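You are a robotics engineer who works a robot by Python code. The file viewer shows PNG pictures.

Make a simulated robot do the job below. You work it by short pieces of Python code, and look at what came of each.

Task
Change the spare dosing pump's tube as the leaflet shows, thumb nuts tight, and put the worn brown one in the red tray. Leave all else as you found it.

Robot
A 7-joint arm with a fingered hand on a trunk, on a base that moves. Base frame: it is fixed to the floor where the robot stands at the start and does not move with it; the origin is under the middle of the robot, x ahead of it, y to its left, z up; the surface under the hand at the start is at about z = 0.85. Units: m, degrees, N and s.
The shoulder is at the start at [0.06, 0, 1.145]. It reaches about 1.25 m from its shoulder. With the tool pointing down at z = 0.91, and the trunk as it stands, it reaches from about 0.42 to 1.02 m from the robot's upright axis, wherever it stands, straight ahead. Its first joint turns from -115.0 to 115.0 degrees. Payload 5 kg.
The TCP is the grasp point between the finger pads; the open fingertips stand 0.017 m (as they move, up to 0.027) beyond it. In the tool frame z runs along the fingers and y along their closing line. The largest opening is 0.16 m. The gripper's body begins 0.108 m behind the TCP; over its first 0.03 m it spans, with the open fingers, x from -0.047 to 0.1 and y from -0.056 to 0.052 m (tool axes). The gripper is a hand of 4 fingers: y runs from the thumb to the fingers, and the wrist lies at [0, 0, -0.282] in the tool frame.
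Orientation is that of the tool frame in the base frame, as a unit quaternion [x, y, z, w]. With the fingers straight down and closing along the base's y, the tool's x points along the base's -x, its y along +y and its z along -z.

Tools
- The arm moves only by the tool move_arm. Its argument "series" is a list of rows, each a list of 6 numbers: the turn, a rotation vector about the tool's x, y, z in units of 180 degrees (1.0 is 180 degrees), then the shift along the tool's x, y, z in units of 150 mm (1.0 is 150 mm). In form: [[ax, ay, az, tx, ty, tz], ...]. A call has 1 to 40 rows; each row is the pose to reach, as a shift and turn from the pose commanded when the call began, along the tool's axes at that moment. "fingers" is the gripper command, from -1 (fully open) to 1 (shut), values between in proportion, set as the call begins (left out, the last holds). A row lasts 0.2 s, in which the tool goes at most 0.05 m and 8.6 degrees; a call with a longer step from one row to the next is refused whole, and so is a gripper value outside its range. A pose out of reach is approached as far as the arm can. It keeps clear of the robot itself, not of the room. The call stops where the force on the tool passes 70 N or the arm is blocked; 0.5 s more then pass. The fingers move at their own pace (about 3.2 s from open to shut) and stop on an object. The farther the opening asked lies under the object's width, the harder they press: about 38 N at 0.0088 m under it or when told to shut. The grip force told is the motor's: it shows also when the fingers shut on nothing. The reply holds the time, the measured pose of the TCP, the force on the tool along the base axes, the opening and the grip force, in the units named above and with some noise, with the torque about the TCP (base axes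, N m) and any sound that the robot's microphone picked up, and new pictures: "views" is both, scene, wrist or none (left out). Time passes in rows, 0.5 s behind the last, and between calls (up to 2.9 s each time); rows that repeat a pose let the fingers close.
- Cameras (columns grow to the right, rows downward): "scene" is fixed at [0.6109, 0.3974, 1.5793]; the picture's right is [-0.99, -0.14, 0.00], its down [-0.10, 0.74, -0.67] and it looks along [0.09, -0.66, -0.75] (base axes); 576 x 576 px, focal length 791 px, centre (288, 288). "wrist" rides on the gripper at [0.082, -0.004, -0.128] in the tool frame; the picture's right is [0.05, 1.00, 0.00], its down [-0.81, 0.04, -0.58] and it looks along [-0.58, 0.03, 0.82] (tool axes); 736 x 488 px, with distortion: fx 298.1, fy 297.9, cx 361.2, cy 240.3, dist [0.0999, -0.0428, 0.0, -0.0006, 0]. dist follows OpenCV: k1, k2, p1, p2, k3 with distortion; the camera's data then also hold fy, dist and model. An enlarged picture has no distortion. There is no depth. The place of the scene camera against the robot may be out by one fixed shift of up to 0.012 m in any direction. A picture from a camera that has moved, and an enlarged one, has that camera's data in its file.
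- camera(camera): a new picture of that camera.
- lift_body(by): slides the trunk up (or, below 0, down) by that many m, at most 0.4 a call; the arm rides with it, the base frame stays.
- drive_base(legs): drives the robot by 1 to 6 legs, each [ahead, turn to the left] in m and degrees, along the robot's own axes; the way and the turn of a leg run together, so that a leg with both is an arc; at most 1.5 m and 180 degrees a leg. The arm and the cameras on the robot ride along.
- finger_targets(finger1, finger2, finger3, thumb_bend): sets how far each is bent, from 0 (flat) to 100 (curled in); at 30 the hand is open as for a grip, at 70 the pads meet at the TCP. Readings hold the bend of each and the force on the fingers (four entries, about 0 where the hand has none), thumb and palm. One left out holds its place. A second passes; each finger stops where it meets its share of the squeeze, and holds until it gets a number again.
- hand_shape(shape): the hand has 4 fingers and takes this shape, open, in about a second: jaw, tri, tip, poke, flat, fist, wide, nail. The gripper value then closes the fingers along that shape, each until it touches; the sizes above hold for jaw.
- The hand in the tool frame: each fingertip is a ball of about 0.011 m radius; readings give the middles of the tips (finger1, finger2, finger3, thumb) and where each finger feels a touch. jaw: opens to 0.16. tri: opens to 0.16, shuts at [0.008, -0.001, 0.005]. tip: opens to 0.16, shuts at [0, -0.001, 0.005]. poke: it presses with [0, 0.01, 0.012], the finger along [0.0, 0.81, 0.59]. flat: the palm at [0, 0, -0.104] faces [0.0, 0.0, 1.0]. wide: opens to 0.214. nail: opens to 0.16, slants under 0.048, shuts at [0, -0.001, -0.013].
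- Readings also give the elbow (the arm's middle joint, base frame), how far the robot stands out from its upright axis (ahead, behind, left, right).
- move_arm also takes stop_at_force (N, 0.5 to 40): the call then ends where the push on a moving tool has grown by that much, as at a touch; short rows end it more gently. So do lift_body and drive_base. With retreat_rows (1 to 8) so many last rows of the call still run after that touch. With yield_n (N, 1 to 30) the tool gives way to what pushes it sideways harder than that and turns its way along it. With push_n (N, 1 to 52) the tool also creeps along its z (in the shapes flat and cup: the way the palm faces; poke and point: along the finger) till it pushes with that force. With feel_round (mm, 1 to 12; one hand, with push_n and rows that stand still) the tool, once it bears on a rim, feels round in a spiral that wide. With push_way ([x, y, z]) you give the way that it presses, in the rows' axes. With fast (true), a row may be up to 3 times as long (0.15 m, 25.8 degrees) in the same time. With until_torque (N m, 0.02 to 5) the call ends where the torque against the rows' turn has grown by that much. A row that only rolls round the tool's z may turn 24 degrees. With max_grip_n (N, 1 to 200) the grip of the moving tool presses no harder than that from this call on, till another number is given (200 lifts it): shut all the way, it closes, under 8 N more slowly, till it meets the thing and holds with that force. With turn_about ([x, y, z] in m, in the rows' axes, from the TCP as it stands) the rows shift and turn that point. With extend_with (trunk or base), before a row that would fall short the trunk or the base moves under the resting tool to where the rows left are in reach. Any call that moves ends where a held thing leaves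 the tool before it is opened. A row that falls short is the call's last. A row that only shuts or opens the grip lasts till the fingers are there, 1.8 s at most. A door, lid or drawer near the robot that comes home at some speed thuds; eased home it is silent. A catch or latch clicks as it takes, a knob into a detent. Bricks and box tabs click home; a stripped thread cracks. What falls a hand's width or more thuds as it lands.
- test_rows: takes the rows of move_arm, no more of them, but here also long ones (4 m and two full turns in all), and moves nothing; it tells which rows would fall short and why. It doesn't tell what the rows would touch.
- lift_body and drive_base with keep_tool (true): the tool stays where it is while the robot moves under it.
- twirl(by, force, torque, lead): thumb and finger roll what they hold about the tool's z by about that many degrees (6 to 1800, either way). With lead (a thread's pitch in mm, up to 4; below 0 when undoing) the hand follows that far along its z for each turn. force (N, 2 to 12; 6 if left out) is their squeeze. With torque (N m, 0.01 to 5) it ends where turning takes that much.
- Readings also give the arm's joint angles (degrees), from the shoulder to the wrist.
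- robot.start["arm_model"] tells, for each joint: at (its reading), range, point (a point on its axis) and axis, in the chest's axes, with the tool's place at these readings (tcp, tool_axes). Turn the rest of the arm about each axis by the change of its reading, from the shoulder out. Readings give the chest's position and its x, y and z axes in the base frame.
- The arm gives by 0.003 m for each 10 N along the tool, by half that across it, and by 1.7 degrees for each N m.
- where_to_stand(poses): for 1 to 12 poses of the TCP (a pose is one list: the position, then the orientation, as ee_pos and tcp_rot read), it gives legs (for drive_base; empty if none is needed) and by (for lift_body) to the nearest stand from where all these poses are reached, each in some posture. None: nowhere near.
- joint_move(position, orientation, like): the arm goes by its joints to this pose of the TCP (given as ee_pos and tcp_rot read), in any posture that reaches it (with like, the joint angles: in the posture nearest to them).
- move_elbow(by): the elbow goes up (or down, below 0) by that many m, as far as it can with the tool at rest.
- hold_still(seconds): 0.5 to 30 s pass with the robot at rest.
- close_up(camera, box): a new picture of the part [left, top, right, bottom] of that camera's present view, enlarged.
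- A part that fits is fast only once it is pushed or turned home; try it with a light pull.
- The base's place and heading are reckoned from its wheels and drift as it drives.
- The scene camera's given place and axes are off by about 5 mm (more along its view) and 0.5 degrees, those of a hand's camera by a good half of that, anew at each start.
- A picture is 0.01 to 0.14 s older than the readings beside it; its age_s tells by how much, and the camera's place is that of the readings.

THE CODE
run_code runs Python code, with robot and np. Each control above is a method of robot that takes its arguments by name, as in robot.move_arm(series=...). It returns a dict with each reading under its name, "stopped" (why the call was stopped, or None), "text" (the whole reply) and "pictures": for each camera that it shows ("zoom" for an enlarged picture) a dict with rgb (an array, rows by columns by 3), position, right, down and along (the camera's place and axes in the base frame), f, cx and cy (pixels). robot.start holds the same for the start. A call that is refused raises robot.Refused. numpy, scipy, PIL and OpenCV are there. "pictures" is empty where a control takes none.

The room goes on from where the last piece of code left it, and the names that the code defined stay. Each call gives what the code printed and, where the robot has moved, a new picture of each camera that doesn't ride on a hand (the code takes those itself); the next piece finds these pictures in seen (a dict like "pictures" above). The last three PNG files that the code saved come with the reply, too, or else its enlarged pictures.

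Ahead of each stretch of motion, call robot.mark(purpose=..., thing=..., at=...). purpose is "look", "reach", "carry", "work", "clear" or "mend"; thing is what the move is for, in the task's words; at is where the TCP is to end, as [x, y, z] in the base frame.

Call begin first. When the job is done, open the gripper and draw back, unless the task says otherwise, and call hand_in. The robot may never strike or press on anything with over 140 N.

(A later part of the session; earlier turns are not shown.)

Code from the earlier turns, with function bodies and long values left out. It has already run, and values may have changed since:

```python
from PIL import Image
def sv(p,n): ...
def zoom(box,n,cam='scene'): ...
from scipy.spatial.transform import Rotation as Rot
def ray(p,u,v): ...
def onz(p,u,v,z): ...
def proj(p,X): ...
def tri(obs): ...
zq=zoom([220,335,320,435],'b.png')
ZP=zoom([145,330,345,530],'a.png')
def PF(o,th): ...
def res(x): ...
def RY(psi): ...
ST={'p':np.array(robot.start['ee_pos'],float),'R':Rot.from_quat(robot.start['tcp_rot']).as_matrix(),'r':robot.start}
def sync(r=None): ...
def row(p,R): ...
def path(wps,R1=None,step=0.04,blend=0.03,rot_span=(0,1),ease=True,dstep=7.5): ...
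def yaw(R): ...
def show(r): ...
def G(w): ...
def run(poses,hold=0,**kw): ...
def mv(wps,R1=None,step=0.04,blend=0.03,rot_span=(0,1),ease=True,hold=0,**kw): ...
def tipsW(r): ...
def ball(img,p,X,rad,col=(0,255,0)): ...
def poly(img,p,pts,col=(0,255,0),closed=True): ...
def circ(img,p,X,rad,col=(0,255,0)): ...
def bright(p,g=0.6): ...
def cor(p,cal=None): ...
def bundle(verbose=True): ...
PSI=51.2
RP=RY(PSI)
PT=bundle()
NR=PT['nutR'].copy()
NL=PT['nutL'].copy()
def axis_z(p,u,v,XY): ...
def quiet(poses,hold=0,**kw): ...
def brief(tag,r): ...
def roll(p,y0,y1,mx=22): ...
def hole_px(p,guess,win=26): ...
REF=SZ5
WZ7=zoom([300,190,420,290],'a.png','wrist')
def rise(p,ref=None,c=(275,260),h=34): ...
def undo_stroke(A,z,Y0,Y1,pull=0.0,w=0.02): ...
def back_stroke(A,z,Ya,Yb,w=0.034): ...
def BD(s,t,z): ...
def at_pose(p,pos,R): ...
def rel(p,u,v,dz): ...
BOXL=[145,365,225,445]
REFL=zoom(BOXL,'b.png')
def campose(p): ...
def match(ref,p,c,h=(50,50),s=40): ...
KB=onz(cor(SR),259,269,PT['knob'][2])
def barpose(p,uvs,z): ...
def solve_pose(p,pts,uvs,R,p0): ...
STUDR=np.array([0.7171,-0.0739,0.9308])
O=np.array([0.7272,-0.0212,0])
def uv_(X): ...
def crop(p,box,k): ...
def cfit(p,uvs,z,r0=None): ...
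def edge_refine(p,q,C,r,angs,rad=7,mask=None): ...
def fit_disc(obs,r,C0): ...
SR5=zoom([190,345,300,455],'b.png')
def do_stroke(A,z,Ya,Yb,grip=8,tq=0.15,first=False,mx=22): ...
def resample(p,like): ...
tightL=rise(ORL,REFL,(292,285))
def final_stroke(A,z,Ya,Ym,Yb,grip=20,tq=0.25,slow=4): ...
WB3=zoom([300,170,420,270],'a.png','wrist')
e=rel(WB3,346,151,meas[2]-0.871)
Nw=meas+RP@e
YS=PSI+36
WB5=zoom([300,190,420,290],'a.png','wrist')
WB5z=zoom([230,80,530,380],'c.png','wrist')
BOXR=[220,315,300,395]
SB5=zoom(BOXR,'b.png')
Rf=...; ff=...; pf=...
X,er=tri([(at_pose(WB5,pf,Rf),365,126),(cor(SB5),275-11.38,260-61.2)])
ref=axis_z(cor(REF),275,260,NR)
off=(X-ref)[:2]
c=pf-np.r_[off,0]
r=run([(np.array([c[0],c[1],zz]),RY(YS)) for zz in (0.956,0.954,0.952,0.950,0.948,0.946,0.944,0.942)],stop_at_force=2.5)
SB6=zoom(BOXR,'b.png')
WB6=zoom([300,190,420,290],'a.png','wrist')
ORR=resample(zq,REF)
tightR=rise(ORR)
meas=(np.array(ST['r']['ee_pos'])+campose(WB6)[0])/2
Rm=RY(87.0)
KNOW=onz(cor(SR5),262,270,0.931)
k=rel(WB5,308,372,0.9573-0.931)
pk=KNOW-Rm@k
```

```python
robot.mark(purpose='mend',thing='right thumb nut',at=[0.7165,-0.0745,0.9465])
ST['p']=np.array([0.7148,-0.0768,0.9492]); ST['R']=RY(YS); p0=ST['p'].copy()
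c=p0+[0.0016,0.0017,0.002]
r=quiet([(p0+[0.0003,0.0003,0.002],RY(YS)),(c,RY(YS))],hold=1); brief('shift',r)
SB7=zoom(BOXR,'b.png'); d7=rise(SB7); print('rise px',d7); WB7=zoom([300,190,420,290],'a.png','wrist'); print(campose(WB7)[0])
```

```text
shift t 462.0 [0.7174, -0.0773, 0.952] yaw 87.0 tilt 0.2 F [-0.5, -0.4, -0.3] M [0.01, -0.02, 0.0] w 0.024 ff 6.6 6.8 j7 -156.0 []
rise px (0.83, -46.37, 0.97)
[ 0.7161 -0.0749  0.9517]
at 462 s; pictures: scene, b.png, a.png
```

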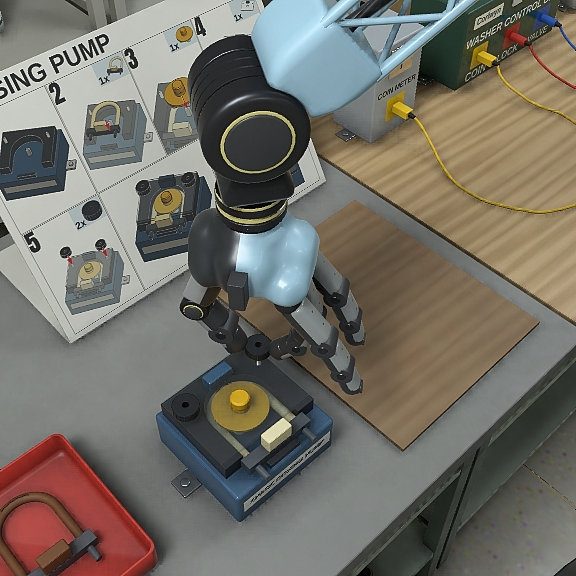

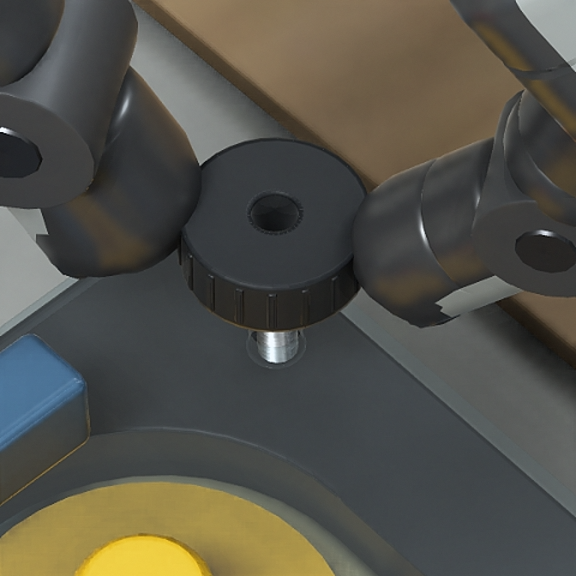

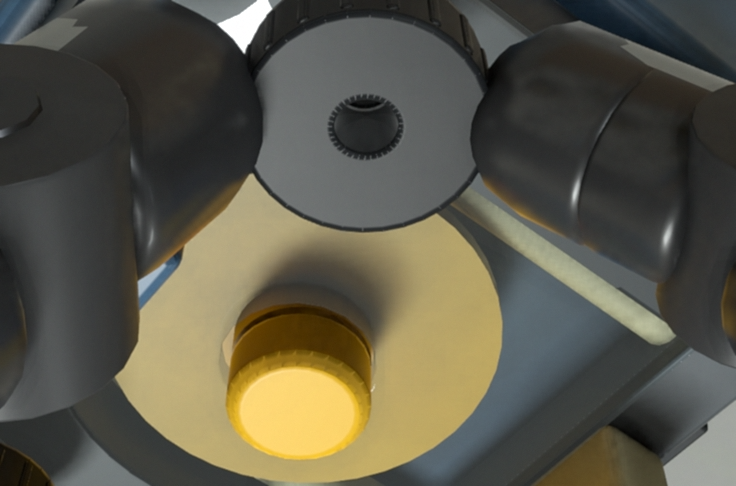

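```python
best=None
for zt_ in np.arange(0.950,0.9541,0.0005):
    pk=KNOW-Rm@rel(WB7,298,412,zt_-0.931); a=pk+Rm@rel(WB7,366,126,0.004)+[0.0004,0.0005,0]; b=onz(cor(SB7),275.8,213.6,zt_-0.004)
    if best is None or np.linalg.norm(a-b)<best[0]: best=(np.linalg.norm(a-b),zt_,(a+b)/2)
print(best); off=(best[2]-ref)[:2]; print('off',off)
assert np.linalg.norm(off)<0.0025
robot.mark(purpose='carry',thing='right thumb nut',at=[0.7167,-0.0742,0.946])
c=ST['p']-np.r_[off*0.8,0]; z0=ST['p'][2]
r=run([(np.array([c[0],c[1],z0+dz]),RY(YS)) for dz in (0,-0.001,-0.003,-0.005,-0.007,-0.009,-0.011)],stop_at_force=2.5)
SB8=zoom(BOXR,'b.png'); d8=rise(SB8); print('rise px',d8); WB8=zoom([300,190,420,290],'a.png','wrist'); print(campose(WB8)[0])
```

```text
(np.float64(0.0004980270862226317), np.float64(0.9509999999999998), array([ 0.7171, -0.0757,  0.947 ]))
off [ 0.0001 -0.0017]
t 463.5 pos [0.7176, -0.0739, 0.948] yaw 87.00 zax [-0.0001 -0.0028 -1.    ] F [-2.1, 0.8, -3.1] M [0.0, 0.04, 0.0] w 0.0235 g 7.7 stop stopped in row 5: the force on the tool changed by as much as was asked; the commanded pose now lies on the row's line, as far along as the tool got
   tips [[0.0298, 0.095, 0.0036], [-0.0004, 0.0209, 0.0051], [-0.0298, 0.0995, 0.0027], [0.0004, -0.0222, 0.0036]] ff [0.0, 7.1, 0.0, 0.1, 5.2, 0.0] j [36.0, 40.9, 40.8, 102.9, -34.7, 49.4, -155.7]
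   >> touch: [-, [-0.001, 0.0139, 0.0052], -, [0.0004, -0.0129, 0.0046]]
   >> joints allow a turn about the tool's z of: [360.0, -40.0]
   >> stopped in row 5: the force on the tool changed by as much as was asked; the commanded pose now lies on the row's line, as far along as the tool got
rise px (-0.74, -11.98, 0.99)
[ 0.7172 -0.073   0.9483]
at 464 s; pictures: scene, b.png, a.png
```

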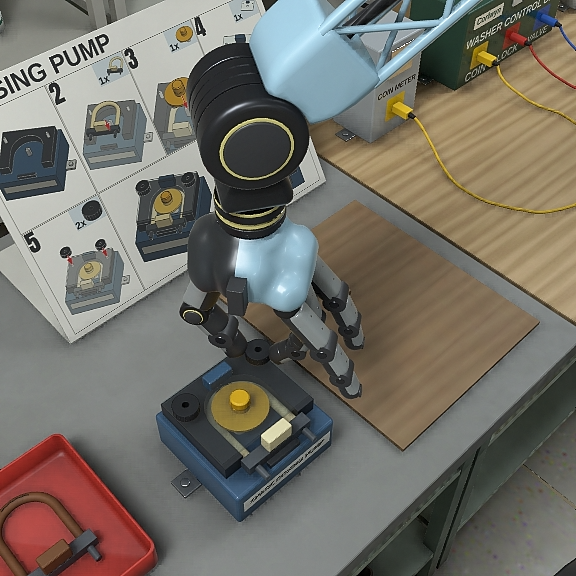

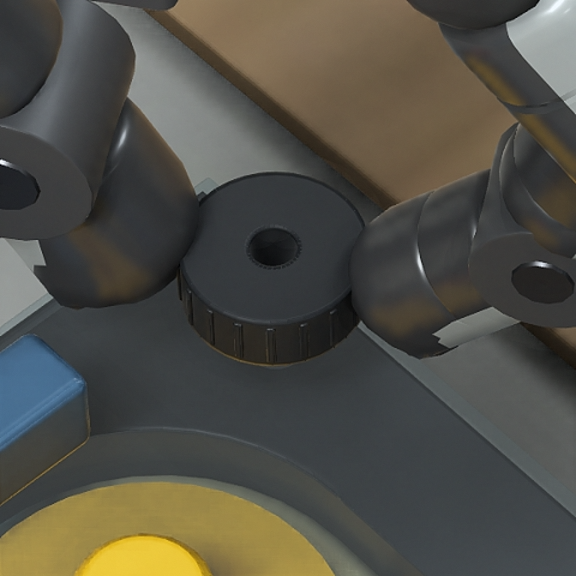

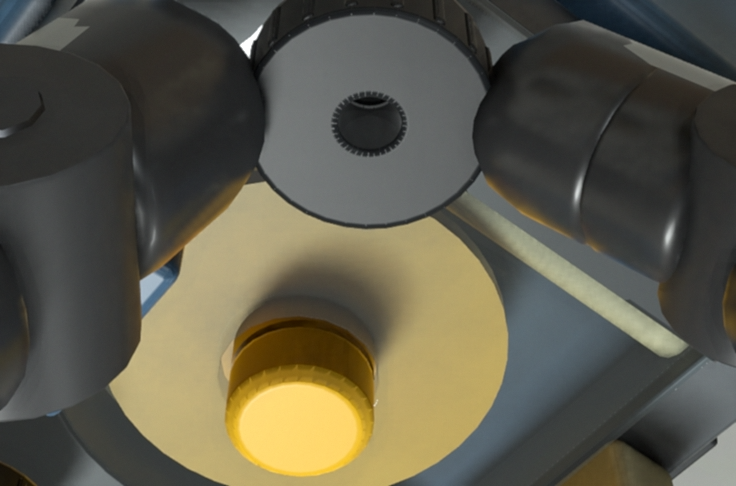

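```python
AR=np.array([0.7167,-0.0735]); ST['p']=np.array([0.7174,-0.0736,0.9480]); ST['R']=RY(YS)
robot.mark(purpose='work',thing='right thumb nut',at=[AR[0],AR[1],0.9435])
YE=PSI-58; last=d8[1]
for k in range(20):
    z=max(0.9452,0.9430+(tightR[1]-last)/4.28*0.001)
    r=do_stroke(AR,z,YS,YE); print('    ',[t is not None for t in r.get('touch') or []])
    if r['stopped']: break
    r=back_stroke(AR,z,YE,YS)
    p=zoom(BOXR,'b.png'); d=rise(p); print('   rise px',d)
    if d[1]-last<0.5 or d[1]>tightR[1]-1.0: break
    last=d[1]
```

```text
turn t 465.2 [0.7172, -0.0739, 0.9482] yaw -7.0 tilt 0.1 F [-1.5, -0.6, -2.8] M [0.01, 0.02, 0.06] w 0.0231 ff 6.6 6.5 j7 -76.9 []
     [False, True, False, True]
back t 467.7 [0.7172, -0.0742, 0.9482] yaw 87.4 tilt 0.2 F [0.2, 0.8, 0.4] M [-0.03, -0.02, 0.03] w 0.0333 ff 0.1 0.0 j7 -155.9 []
   rise px (-0.59, -11.89, 0.98)
at 468 s; pictures: scene, b.png
```

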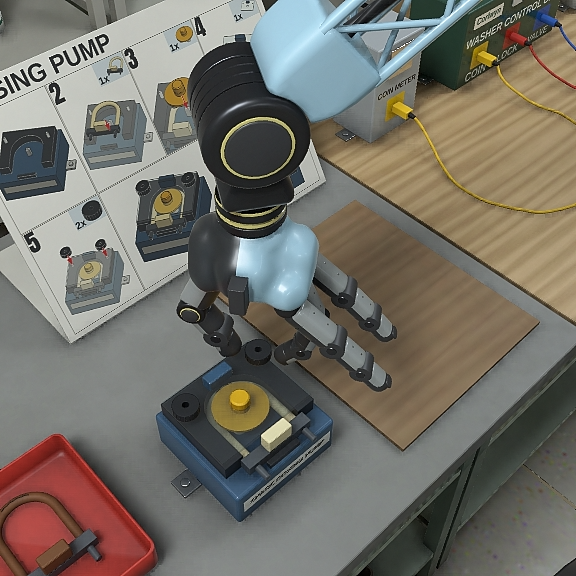

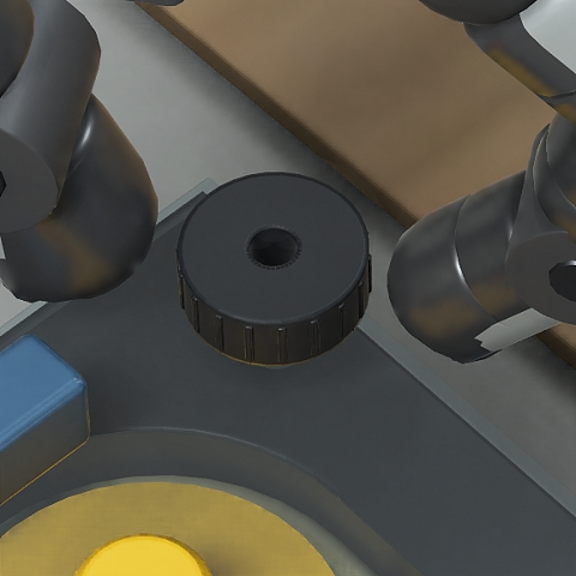

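```python
last=d[1]; z=0.9468
p0=np.array([AR[0],AR[1],z]); p1=p0-[0,0,0.0018]
r=quiet([(p0,RY(YS)),(p1,RY(YS))]+roll(p1,YS,YE),fingers=G(0.02),max_grip_n=8,until_torque=0.15); brief('turn',r)
assert not r['stopped']
r=back_stroke(AR,0.9462,YE,YS)
p=zoom(BOXR,'b.png'); d=rise(p); print('   rise px',d)
```

```text
turn t 470.2 [0.7169, -0.0731, 0.9457] yaw -7.3 tilt 0.2 F [-0.5, 1.6, 3.4] M [0.01, 0.03, 0.02] w 0.0229 ff 7.6 6.7 j7 -76.8 []
back t 473.0 [0.7169, -0.0732, 0.9451] yaw 87.4 tilt 0.5 F [0.0, 0.0, 0.1] M [0.02, -0.01, 0.0] w 0.0341 ff 0.1 0.0 j7 -155.7 []
   rise px (-0.4, -10.82, 0.98)
at 473 s; pictures: scene, b.png
```

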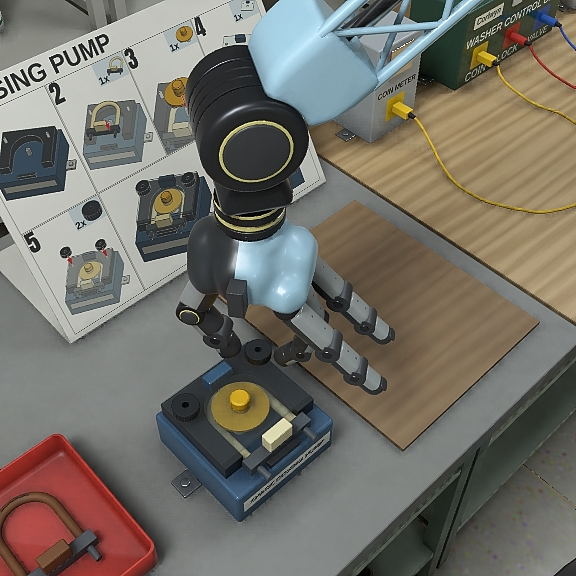

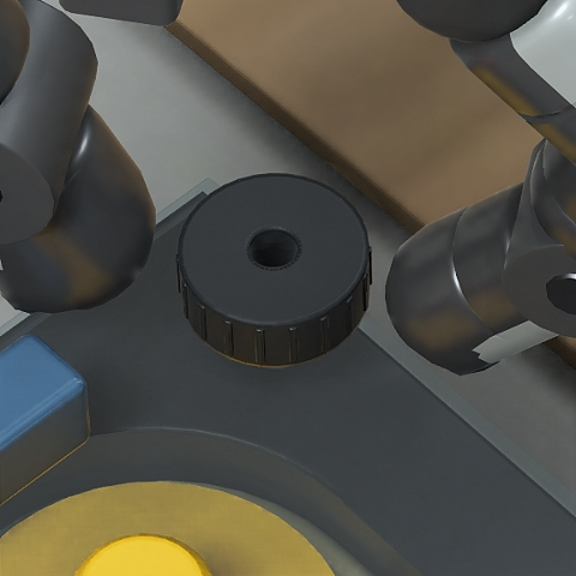

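```python
last=d[1]
for k in range(20):
    z=max(0.9456,0.9428+(tightR[1]-last)/4.28*0.001)
    r=do_stroke(AR,z,YS,YE); print('    ',[t is not None for t in r.get('touch') or []])
    if r['stopped']: break
    nearly=last+2*1.07>tightR[1]-0.3
    r=back_stroke(AR,0.9434 if nearly else z,YE,YS) if not nearly else back_stroke(AR,z,YE,YS)
    p=zoom(BOXR,'b.png'); d=rise(p); print('   rise px',d)
    if d[1]-last<0.5 or d[1]>tightR[1]-0.9: break
    last=d[1]
```

```text
turn t 475.3 [0.718, -0.0738, 0.9456] yaw -7.1 tilt 0.4 F [1.1, 2.0, -0.8] M [-0.01, -0.04, 0.04] w 0.0227 ff 6.8 5.3 j7 -76.4 []
     [False, True, False, True]
back t 478.0 [0.7183, -0.0742, 0.9459] yaw 87.2 tilt 0.0 F [0.5, -0.8, -0.3] M [0.01, -0.02, 0.03] w 0.0332 ff 0.1 0.1 j7 -155.8 []
   rise px (-0.37, -9.75, 0.98)
turn t 480.3 [0.7166, -0.0726, 0.9464] yaw -7.1 tilt 0.1 F [0.0, -0.3, -0.1] M [-0.01, -0.04, 0.03] w 0.0221 ff 6.8 6.5 j7 -76.6 []
     [False, True, False, True]
back t 482.8 [0.7178, -0.0738, 0.9458] yaw 87.2 tilt 0.3 F [0.3, 0.0, 0.1] M [0.0, 0.0, 0.0] w 0.0337 ff 0.1 0.0 j7 -155.7 []
   rise px (-0.41, -8.61, 0.98)
turn t 485.1 [0.718, -0.0733, 0.9455] yaw -7.1 tilt 0.0 F [-0.5, 1.0, -0.8] M [0.0, -0.04, 0.0] w 0.0232 ff 6.7 6.1 j7 -76.6 []
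     [False, True, False, True]
back t 487.6 [0.7158, -0.0746, 0.9464] yaw 87.4 tilt 0.3 F [1.3, -0.4, -0.3] M [-0.01, 0.04, -0.02] w 0.034 ff 0.0 0.1 j7 -155.6 []
   rise px (-0.43, -7.46, 0.97)
turn t 489.9 [0.7176, -0.073, 0.9463] yaw -7.1 tilt 0.2 F [1.3, -0.1, 0.5] M [0.01, -0.06, 0.02] w 0.0225 ff 7.1 6.8 j7 -76.9 []
     [False, True, False, True]
back t 492.3 [0.7174, -0.0733, 0.9459] yaw 87.4 tilt 0.2 F [-0.6, 0.0, 1.1] M [-0.01, 0.01, 0.01] w 0.0338 ff 0.0 0.1 j7 -155.7 []
   rise px (-0.29, -6.32, 0.98)
turn t 494.6 [0.7173, -0.0731, 0.9459] yaw -7.1 tilt 0.2 F [-0.2, 0.9, -1.0] M [0.02, 0.01, 0.03] w 0.0228 ff 6.6 5.7 j7 -76.4 []
     [False, True, False, True]
back t 497.3 [0.7161, -0.0722, 0.945] yaw 87.2 tilt 0.1 F [0.2, 0.0, -0.9] M [-0.01, -0.01, -0.04] w 0.0332 ff 0.2 0.0 j7 -155.6 []
   rise px (-0.27, -5.2, 0.98)
turn t 499.6 [0.7157, -0.0736, 0.9457] yaw -7.3 tilt 0.1 F [1.8, 0.3, 0.1] M [0.02, 0.0, 0.03] w 0.0229 ff 6.8 5.6 j7 -76.4 []
     [False, True, False, True]
back t 502.1 [0.717, -0.0744, 0.9441] yaw 87.6 tilt 0.0 F [0.4, 0.1, -0.5] M [0.0, 0.0, -0.02] w 0.0339 ff 0.0 0.0 j7 -156.0 []
   rise px (-0.24, -4.17, 0.98)
code18:13: RuntimeWarning: invalid value encountered in arccos
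  print(tag,'t',r['time_s'],r['ee_pos'],'yaw %.1f'%yaw(R),'tilt %.1f'%np.degrees(np.arccos(-R[2,2])),'F',r.get('mean force',r['contact_force']),'M',r['moment'],'w',r['width'],'ff',r['finger forces'][1],r['finger forces'][4],'j7',r['joint angles'][6],extra)
turn t 504.4 [0.7172, -0.0738, 0.9457] yaw -7.3 tilt nan F [-0.2, 0.2, 0.2] M [-0.01, 0.02, 0.02] w 0.0232 ff 6.9 6.2 j7 -76.4 []
     [False, True, False, True]
back t 506.9 [0.7169, -0.0741, 0.9462] yaw 87.6 tilt 0.4 F [0.1, -0.2, 0.6] M [-0.02, -0.02, -0.02] w 0.0344 ff 0.0 0.0 j7 -155.7 []
   rise px (-0.2, -3.14, 0.98)
turn t 509.2 [0.7175, -0.074, 0.9456] yaw -7.2 tilt 0.1 F [0.1, 2.0, 0.0] M [0.02, -0.01, 0.02] w 0.0235 ff 7.3 5.7 j7 -76.3 []
     [False, True, False, True]
back t 511.7 [0.7154, -0.0731, 0.9459] yaw 87.6 tilt 0.0 F [0.1, 0.1, 0.9] M [0.03, 0.0, 0.0] w 0.0345 ff 0.1 0.0 j7 -155.9 []
   rise px (-0.18, -2.06, 0.98)
turn t 514.0 [0.717, -0.0726, 0.946] yaw -7.0 tilt 0.1 F [0.3, 3.2, 0.7] M [0.05, -0.02, 0.0] w 0.0247 ff 6.7 4.4 j7 -76.5 []
     [False, True, False, True]
back t 516.7 [0.7177, -0.0724, 0.9445] yaw 87.2 tilt 0.2 F [1.1, -0.6, 0.0] M [-0.05, 0.04, 0.0] w 0.0348 ff 0.1 0.0 j7 -155.4 []
   rise px (-0.09, -0.98, 0.98)
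turn t 519.0 [0.7174, -0.0723, 0.9444] yaw -7.1 tilt 0.1 F [0.5, 1.3, -0.2] M [0.01, 0.01, 0.01] w 0.0233 ff 6.6 5.5 j7 -76.4 []
     [False, True, False, True]
back t 521.5 [0.7174, -0.073, 0.9454] yaw 87.3 tilt 0.4 F [0.5, -0.7, 0.2] M [-0.02, 0.01, -0.01] w 0.0335 ff 0.0 0.0 j7 -155.4 []
   rise px (-0.11, 0.08, 0.98)
turn t 523.8 [0.7163, -0.0729, 0.9461] yaw -7.1 tilt 0.1 F [-0.6, 0.8, 0.3] M [-0.02, 0.04, 0.01] w 0.0227 ff 6.0 5.6 j7 -76.6 []
     [False, True, False, True]
back t 526.3 [0.7167, -0.0743, 0.9455] yaw 87.2 tilt 0.5 F [-0.7, -0.4, -0.8] M [0.0, 0.01, 0.03] w 0.0333 ff 0.0 0.0 j7 -155.2 []
   rise px (-0.05, 1.16, 0.98)
turn t 528.6 [0.7167, -0.0731, 0.9456] yaw -7.5 tilt 0.3 F [2.5, 0.3, -0.4] M [-0.02, 0.04, 0.03] w 0.0231 ff 6.8 4.8 j7 -76.0 []
     [False, True, False, True]
back t 531.1 [0.7171, -0.0744, 0.9448] yaw 87.2 tilt 0.0 F [0.7, 0.5, -0.6] M [0.02, 0.02, -0.01] w 0.0342 ff 0.0 0.1 j7 -155.6 []
   rise px (-0.06, 2.22, 0.98)
turn t 533.4 [0.7164, -0.0727, 0.9453] yaw -7.0 tilt 0.2 F [-0.3, 0.0, 0.0] M [-0.03, 0.0, 0.01] w 0.0234 ff 6.6 6.2 j7 -76.4 []
     [False, True, False, True]
back t 535.9 [0.7172, -0.0722, 0.9469] yaw 87.4 tilt 0.3 F [1.3, 0.0, 0.8] M [-0.02, 0.01, -0.02] w 0.0338 ff 0.0 0.1 j7 -155.5 []
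   rise px (0.04, 3.29, 0.98)
turn t 538.2 [0.7175, -0.0714, 0.9462] yaw -6.8 tilt 0.1 F [0.2, 2.2, 0.1] M [0.03, 0.0, 0.03] w 0.0238 ff 6.9 4.7 j7 -76.6 []
     [False, True, False, True]
back t 540.7 [0.7158, -0.0734, 0.9433] yaw 87.6 tilt 0.3 F [-0.9, 0.2, -0.3] M [-0.03, -0.01, 0.01] w 0.0343 ff 0.0 0.1 j7 -155.9 []
   rise px (0.04, 4.34, 0.97)
at 541 s; pictures: scene, b.png
```

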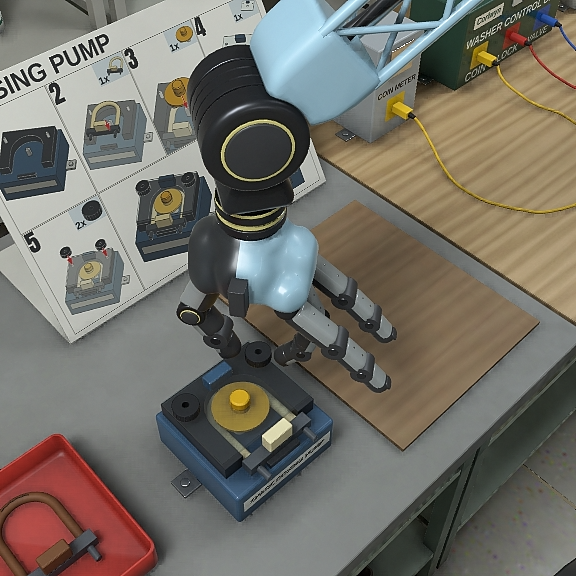

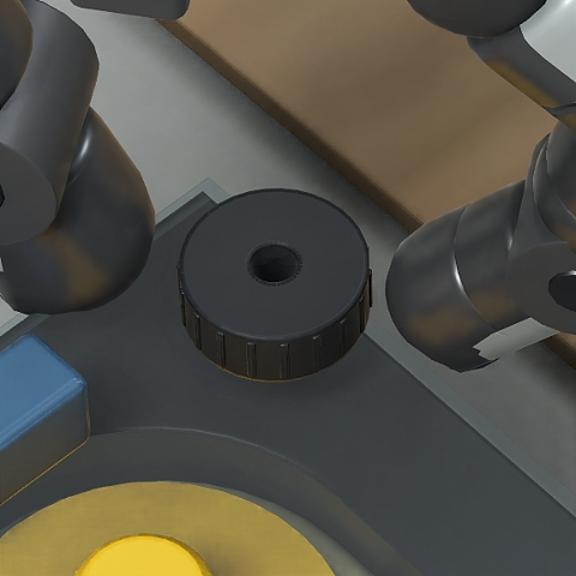

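```python
r=do_stroke(AR,0.9452,YS,YE,grip=12,tq=0.2); print('    ',[t is not None for t in r.get('touch') or []])
YS3=PSI+39
r=back_stroke(AR,0.9452,yaw(ST['R']),YS3)
p=zoom(BOXR,'b.png'); d=rise(p); print('   rise px',d)
p0=np.array([AR[0],AR[1],0.9428])
r=quiet([(p0,RY(YS3)),(p0,RY(YS3))]+roll(p0,YS3,PSI-5,4),hold=1,fingers=1.0,max_grip_n=20,until_torque=0.27); show(r)
if r['stopped']: ST['p']=p0.copy(); ST['R']=RY(yaw(Rot.from_quat(r['tcp_rot']).as_matrix()))
WG1=zoom([320,175,400,235],'a.png','wrist')
```

```text
turn t 542.7 [0.7156, -0.0738, 0.9437] yaw -7.2 tilt 0.4 F [0.1, 1.3, 0.6] M [-0.03, -0.02, 0.05] w 0.0209 ff 11.2 9.9 j7 -76.1 []
     [False, True, False, True]
back t 545.2 [0.7162, -0.0737, 0.9434] yaw 90.3 tilt 0.3 F [-0.4, -0.6, 0.5] M [-0.07, -0.02, 0.01] w 0.034 ff 0.0 0.0 j7 -158.0 []
   rise px (0.03, 5.16, 0.97)
t 548.2 pos [0.7171, -0.0727, 0.9423] yaw 46.16 zax [-0.0018 -0.0008 -1.    ] F [2.1, -0.4, -0.1] M [-0.02, 0.02, 0.15] w 0.022 g 19.8 stop None
   tips [[0.0305, 0.0935, 0.0038], [0.0001, 0.0196, 0.0055], [-0.0295, 0.0944, 0.003], [-0.0004, -0.0229, 0.0038]] ff [0.0, 17.7, 0.4, 0.1, 19.7, 0.1] j [29.8, 38.4, 31.7, 103.0, -26.8, 46.4, -120.9]
   >> touch: [-, [0.0004, 0.0125, 0.0057], [-0.0307, 0.087, 0.01], [0.0002, -0.0122, 0.0044]]
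   >> joints allow a turn about the tool's z of: [360.0, -80.0]
at 548 s; pictures: scene, b.png, a.png
```

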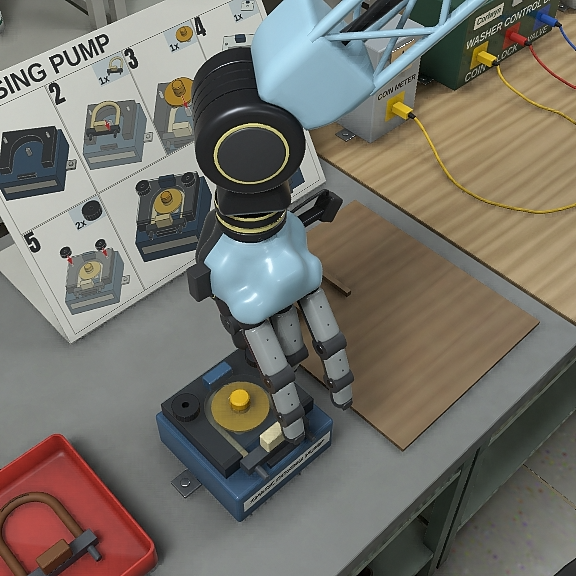

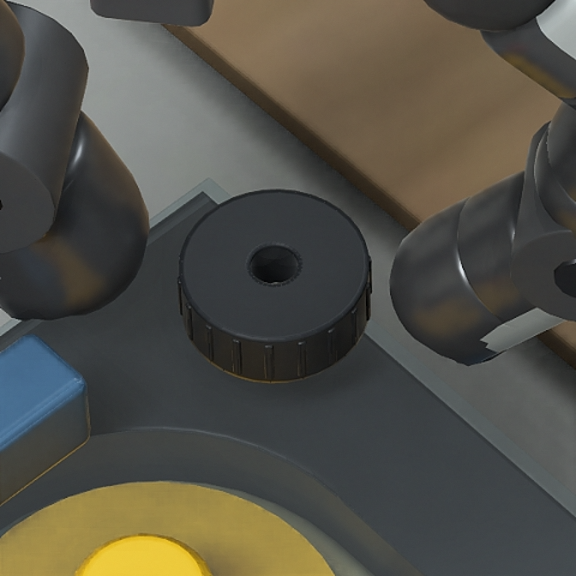

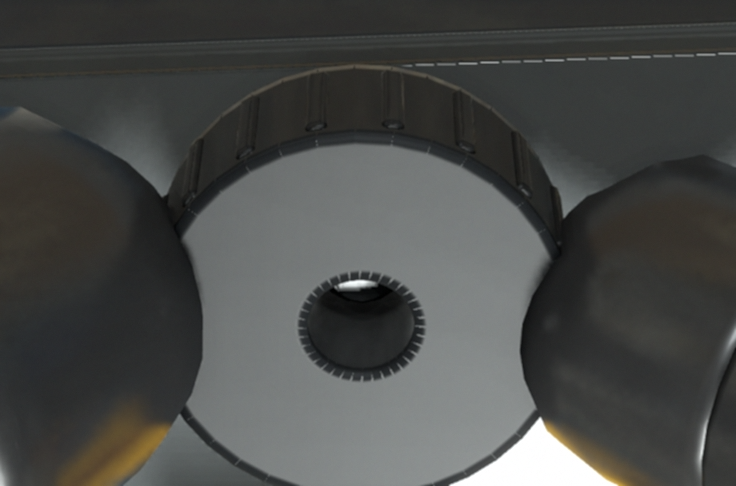

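```python
r=back_stroke(AR,0.9430,yaw(ST['R']),YS3)
p=zoom(BOXR,'b.png'); d=rise(p); print('   rise px',d)
p0=np.array([AR[0],AR[1],0.9430])
r=quiet([(p0,RY(YS3)),(p0,RY(YS3))]+roll(p0,YS3,YS3-30,3),hold=1,fingers=1.0,max_grip_n=20,until_torque=0.28); show(r)
if r['stopped']: ST['p']=p0.copy(); ST['R']=RY(yaw(Rot.from_quat(r['tcp_rot']).as_matrix()))
WG2=zoom([320,175,400,235],'a.png','wrist')
```

```text
back t 550.1 [0.7163, -0.0733, 0.9421] yaw 90.3 tilt 0.6 F [0.0, -0.1, 0.3] M [0.0, 0.01, 0.01] w 0.0349 ff 0.0 0.0 j7 -157.9 []
   rise px (0.1, 5.21, 0.97)
t 554.0 pos [0.7165, -0.0729, 0.9425] yaw 60.36 zax [-0.0035 -0.002  -1.    ] F [-1.5, 0.2, 0.5] M [-0.01, -0.01, 0.2] w 0.0228 g 20.4 stop None
   tips [[0.0303, 0.0947, 0.0039], [0.0003, 0.0203, 0.0059], [-0.0302, 0.1033, 0.0016], [0.0004, -0.0231, 0.0025]] ff [0.0, 17.5, 0.0, 0.1, 16.2, 0.0] j [32.2, 39.3, 35.0, 103.1, -29.7, 47.3, -132.8]
   >> touch: [-, [-0.0007, 0.0131, 0.006], -, [-0.0002, -0.013, 0.0056]]
   >> joints allow a turn about the tool's z of: [360.0, -60.0]
at 554 s; pictures: scene, b.png, a.png
```

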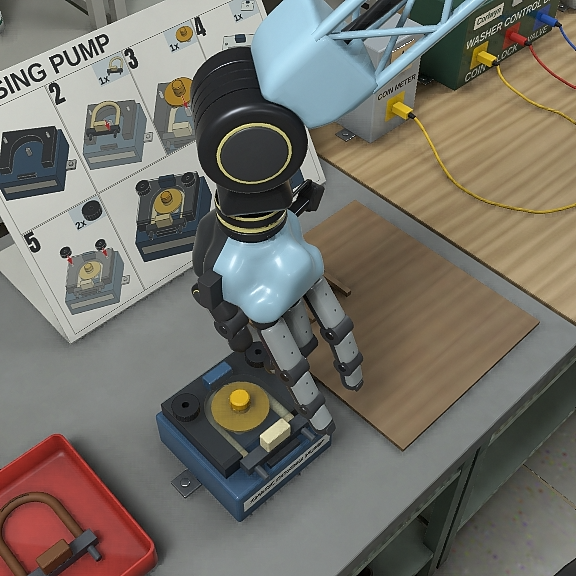

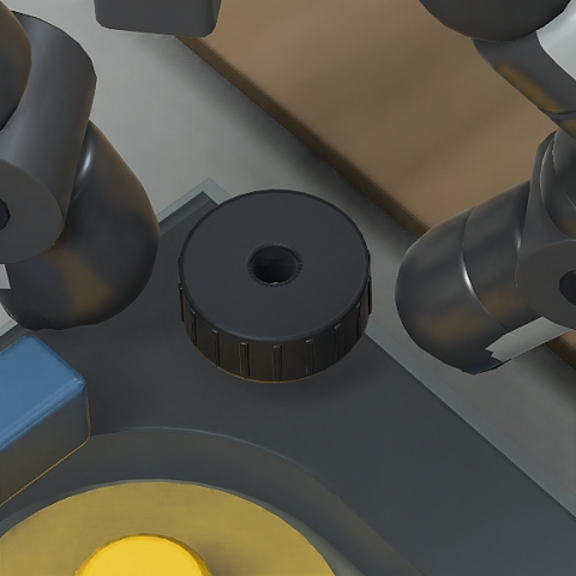

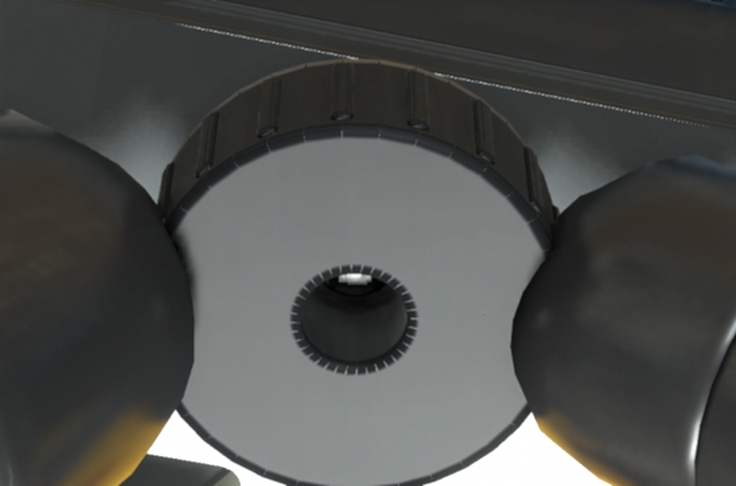

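```python
y=yaw(ST['R']); p0=ST['p'].copy()
r=quiet(roll(p0,y,y-12,3),hold=1,until_torque=0.13); show(r)
if r['stopped']: ST['p']=p0
WG3=zoom([320,175,400,235],'b.png','wrist')
Image.fromarray(np.vstack([bright(WG2,.5)[40:330],bright(WG3,.5)[40:330]])).save('c.png')
```

```text
t 555.2 pos [0.7167, -0.0728, 0.9425] yaw 48.57 zax [-0.0018 -0.0008 -1.    ] F [-1.6, -0.6, -0.5] M [-0.03, -0.04, 0.24] w 0.0229 g 20.2 stop None
   tips [[0.0303, 0.0947, 0.0039], [0.0003, 0.0203, 0.0059], [-0.0302, 0.1033, 0.0016], [0.0004, -0.0231, 0.0025]] ff [0.0, 18.4, 0.0, 0.0, 17.4, 0.1] j [30.2, 38.5, 32.2, 103.1, -27.4, 46.4, -122.9]
   >> touch: [-, [-0.0008, 0.0131, 0.0059], -, [0.0012, -0.0145, 0.005]]
   >> joints allow a turn about the tool's z of: [360.0, -80.0]
at 555 s; pictures: scene, b.png, c.png
```

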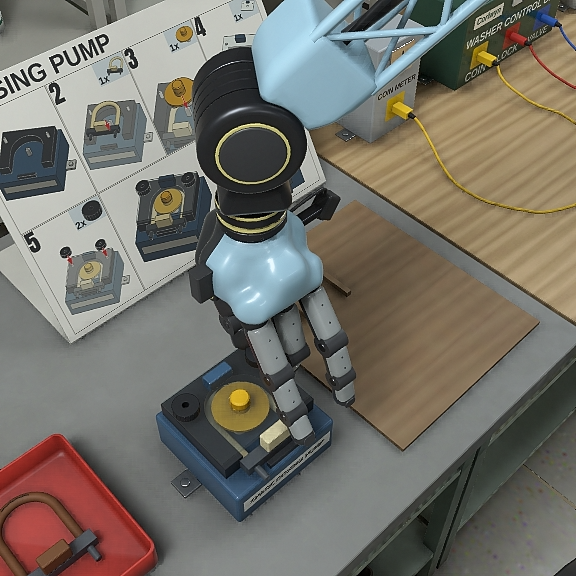

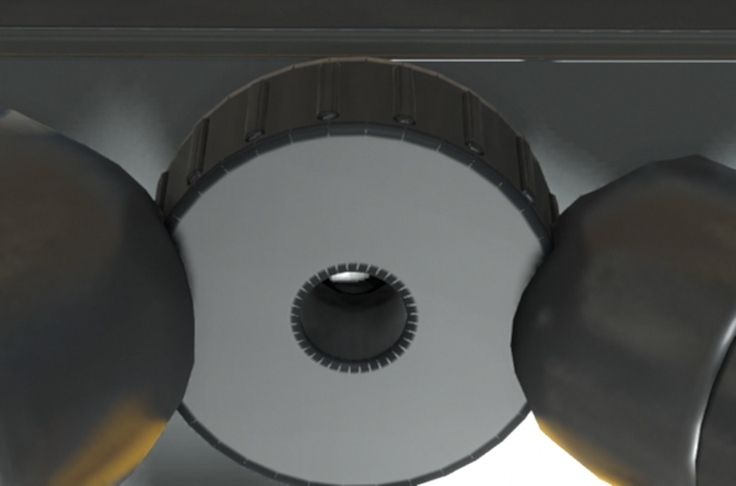

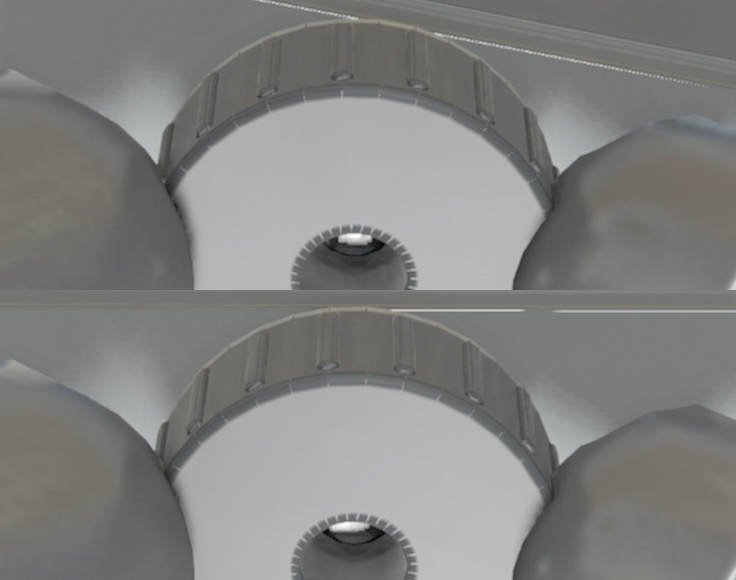

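```python
y=yaw(ST['R']); p0=ST['p'].copy()
r=quiet(roll(p0,y,y-7.5,2.5),hold=1,until_torque=0.12); show(r)
if r['stopped']: ST['p']=p0
WG4=zoom([320,175,400,235],'b.png','wrist')
robot.mark(purpose='clear',thing='right thumb nut',at=[0.60,-0.20,1.08])
r=quiet([(ST['p'].copy(),ST['R'])],fingers=G(0.038)); brief('open',r)
WG5=zoom([320,175,400,235],'b.png','wrist')
Image.fromarray(np.vstack([bright(WG3,.5)[40:250],bright(WG4,.5)[40:250],bright(WG5,.5)[40:250]])).save('c.png')
```

```text
t 556.2 pos [0.7166, -0.0728, 0.9425] yaw 40.96 zax [-0.0012 -0.0026 -1.    ] F [-0.4, -0.6, 0.2] M [-0.03, 0.03, 0.26] w 0.0229 g 19.7 stop None
   tips [[0.0303, 0.0947, 0.0039], [0.0003, 0.0203, 0.0059], [-0.0302, 0.1033, 0.0016], [0.0004, -0.0231, 0.0025]] ff [0.1, 18.7, 0.1, 0.0, 18.7, 0.0] j [28.9, 38.0, 30.4, 103.1, -25.8, 45.9, -116.5]
   >> touch: [-, [-0.0007, 0.013, 0.0052], -, [0.0006, -0.0143, 0.0047]]
   >> joints allow a turn about the tool's z of: [360.0, -80.0]
open t 557.7 [0.7166, -0.0729, 0.9423] yaw 40.6 tilt 0.1 F [0.01, 0.18, 0.44] M [0.02, 0.02, 0.03] w 0.039 ff 0.0 0.1 j7 -116.2 []
at 558 s; pictures: scene, b.png, c.png
```

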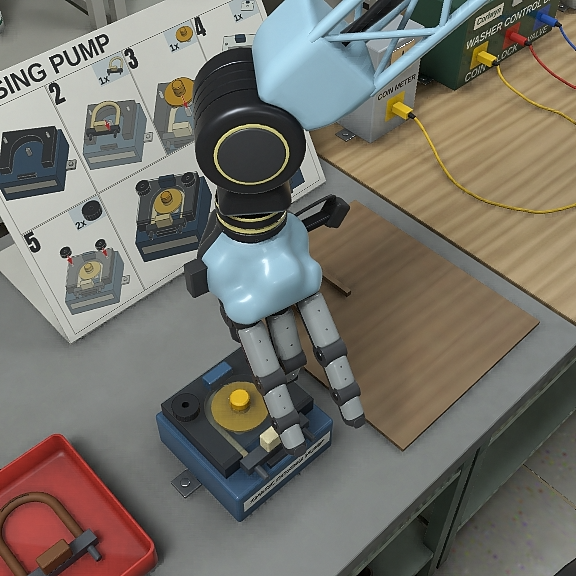

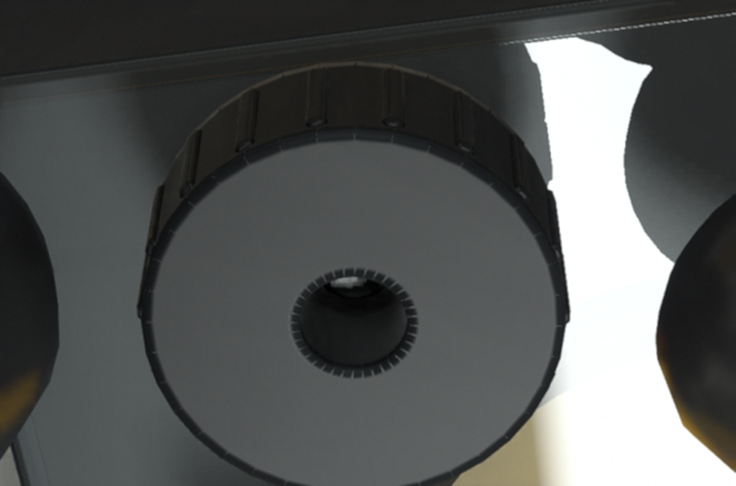

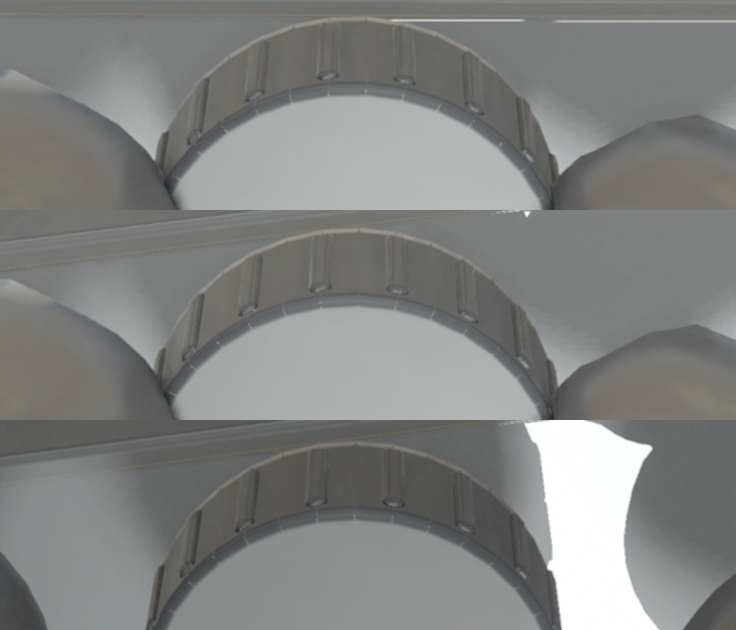

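```python
P0=ST['p'].copy()
r=mv([[P0[0],P0[1],1.02],[0.58,-0.30,1.12]],RY(25),step=0.04,blend=0.05,rot_span=(0.3,1),fingers=-1.0,hold=4)
ZF=zoom([145,330,345,530],'a.png')
pL=zoom(BOXL,'b.png'); pR=zoom(BOXR,'b.png'); print('left',rise(pL,REFL,(292,285)),tightL,'right',rise(pR),tightR)
Image.fromarray(np.hstack([bright(ZP,.8),bright(ZF,.8)])).save('b.png')
ZTf=zoom([0,420,170,576],'c.png')
```

```text
t 561.0 pos [0.579, -0.2985, 1.1216] yaw 24.82 zax [-0.0011 -0.0043 -1.    ] F [0.4, 0.3, 0.3] M [-0.04, -0.02, 0.0] w 0.16 g 0.1 stop None
   tips [[0.0301, 0.1256, -0.0142], [-0.0004, 0.0909, 0.0053], [-0.0298, 0.1213, -0.0126], [-0.0002, -0.0924, 0.0039]] ff [0.1, 0.0, 0.0, 0.0, 0.0, 0.0] j [54.8, 18.9, 30.5, 105.4, -11.4, 58.7, -134.6]
   >> mean force: [-0.26, 0.16, 0.46]
   >> joints allow a turn about the tool's z of: [360.0, -80.0]
left (0.05, 0.76, 0.98) (-0.08, 0.4, 0.97) right (-0.11, 5.22, 0.96) (0.06, 4.94, 0.95)
at 561 s; pictures: scene, a.png, b.png, c.png
```

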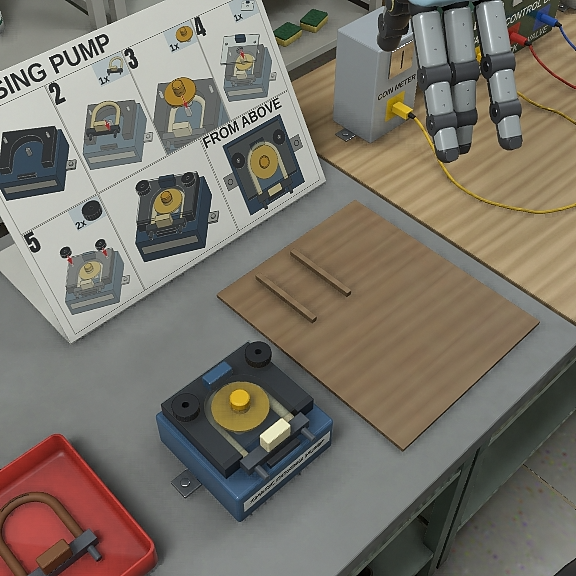

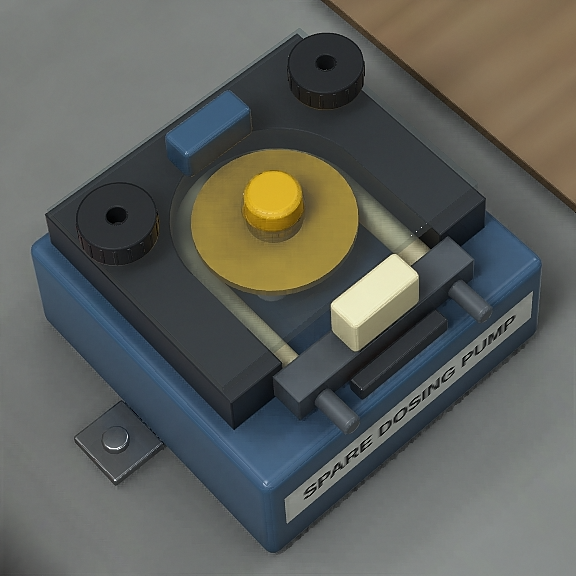

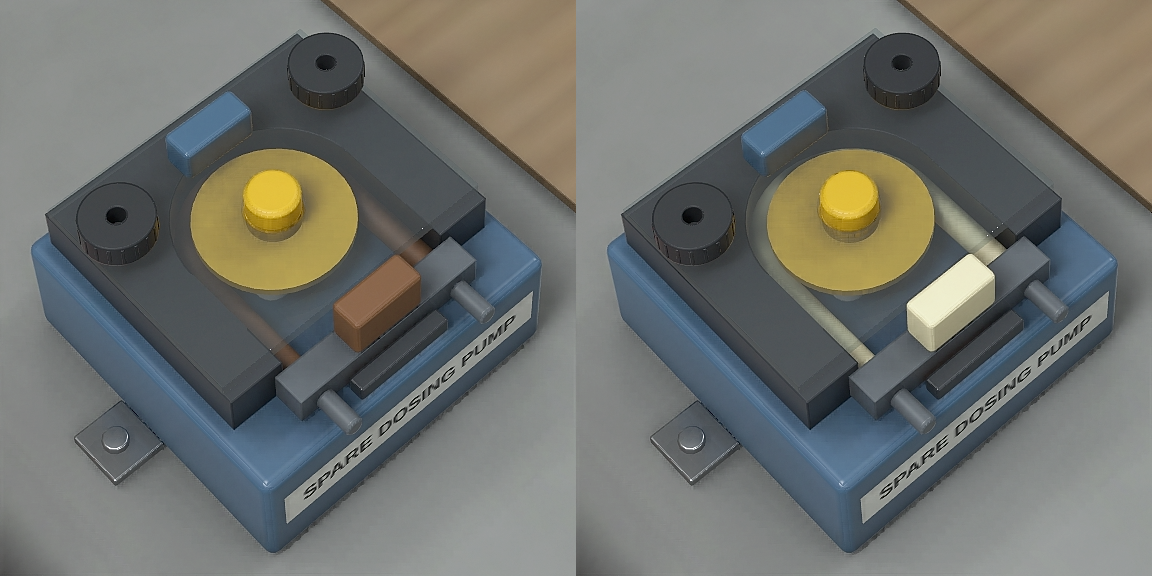

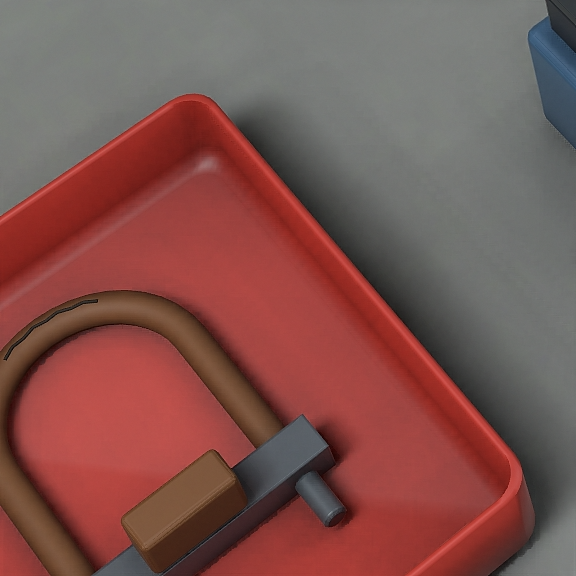

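Request:
hand_in()

```text
Handed in.
```

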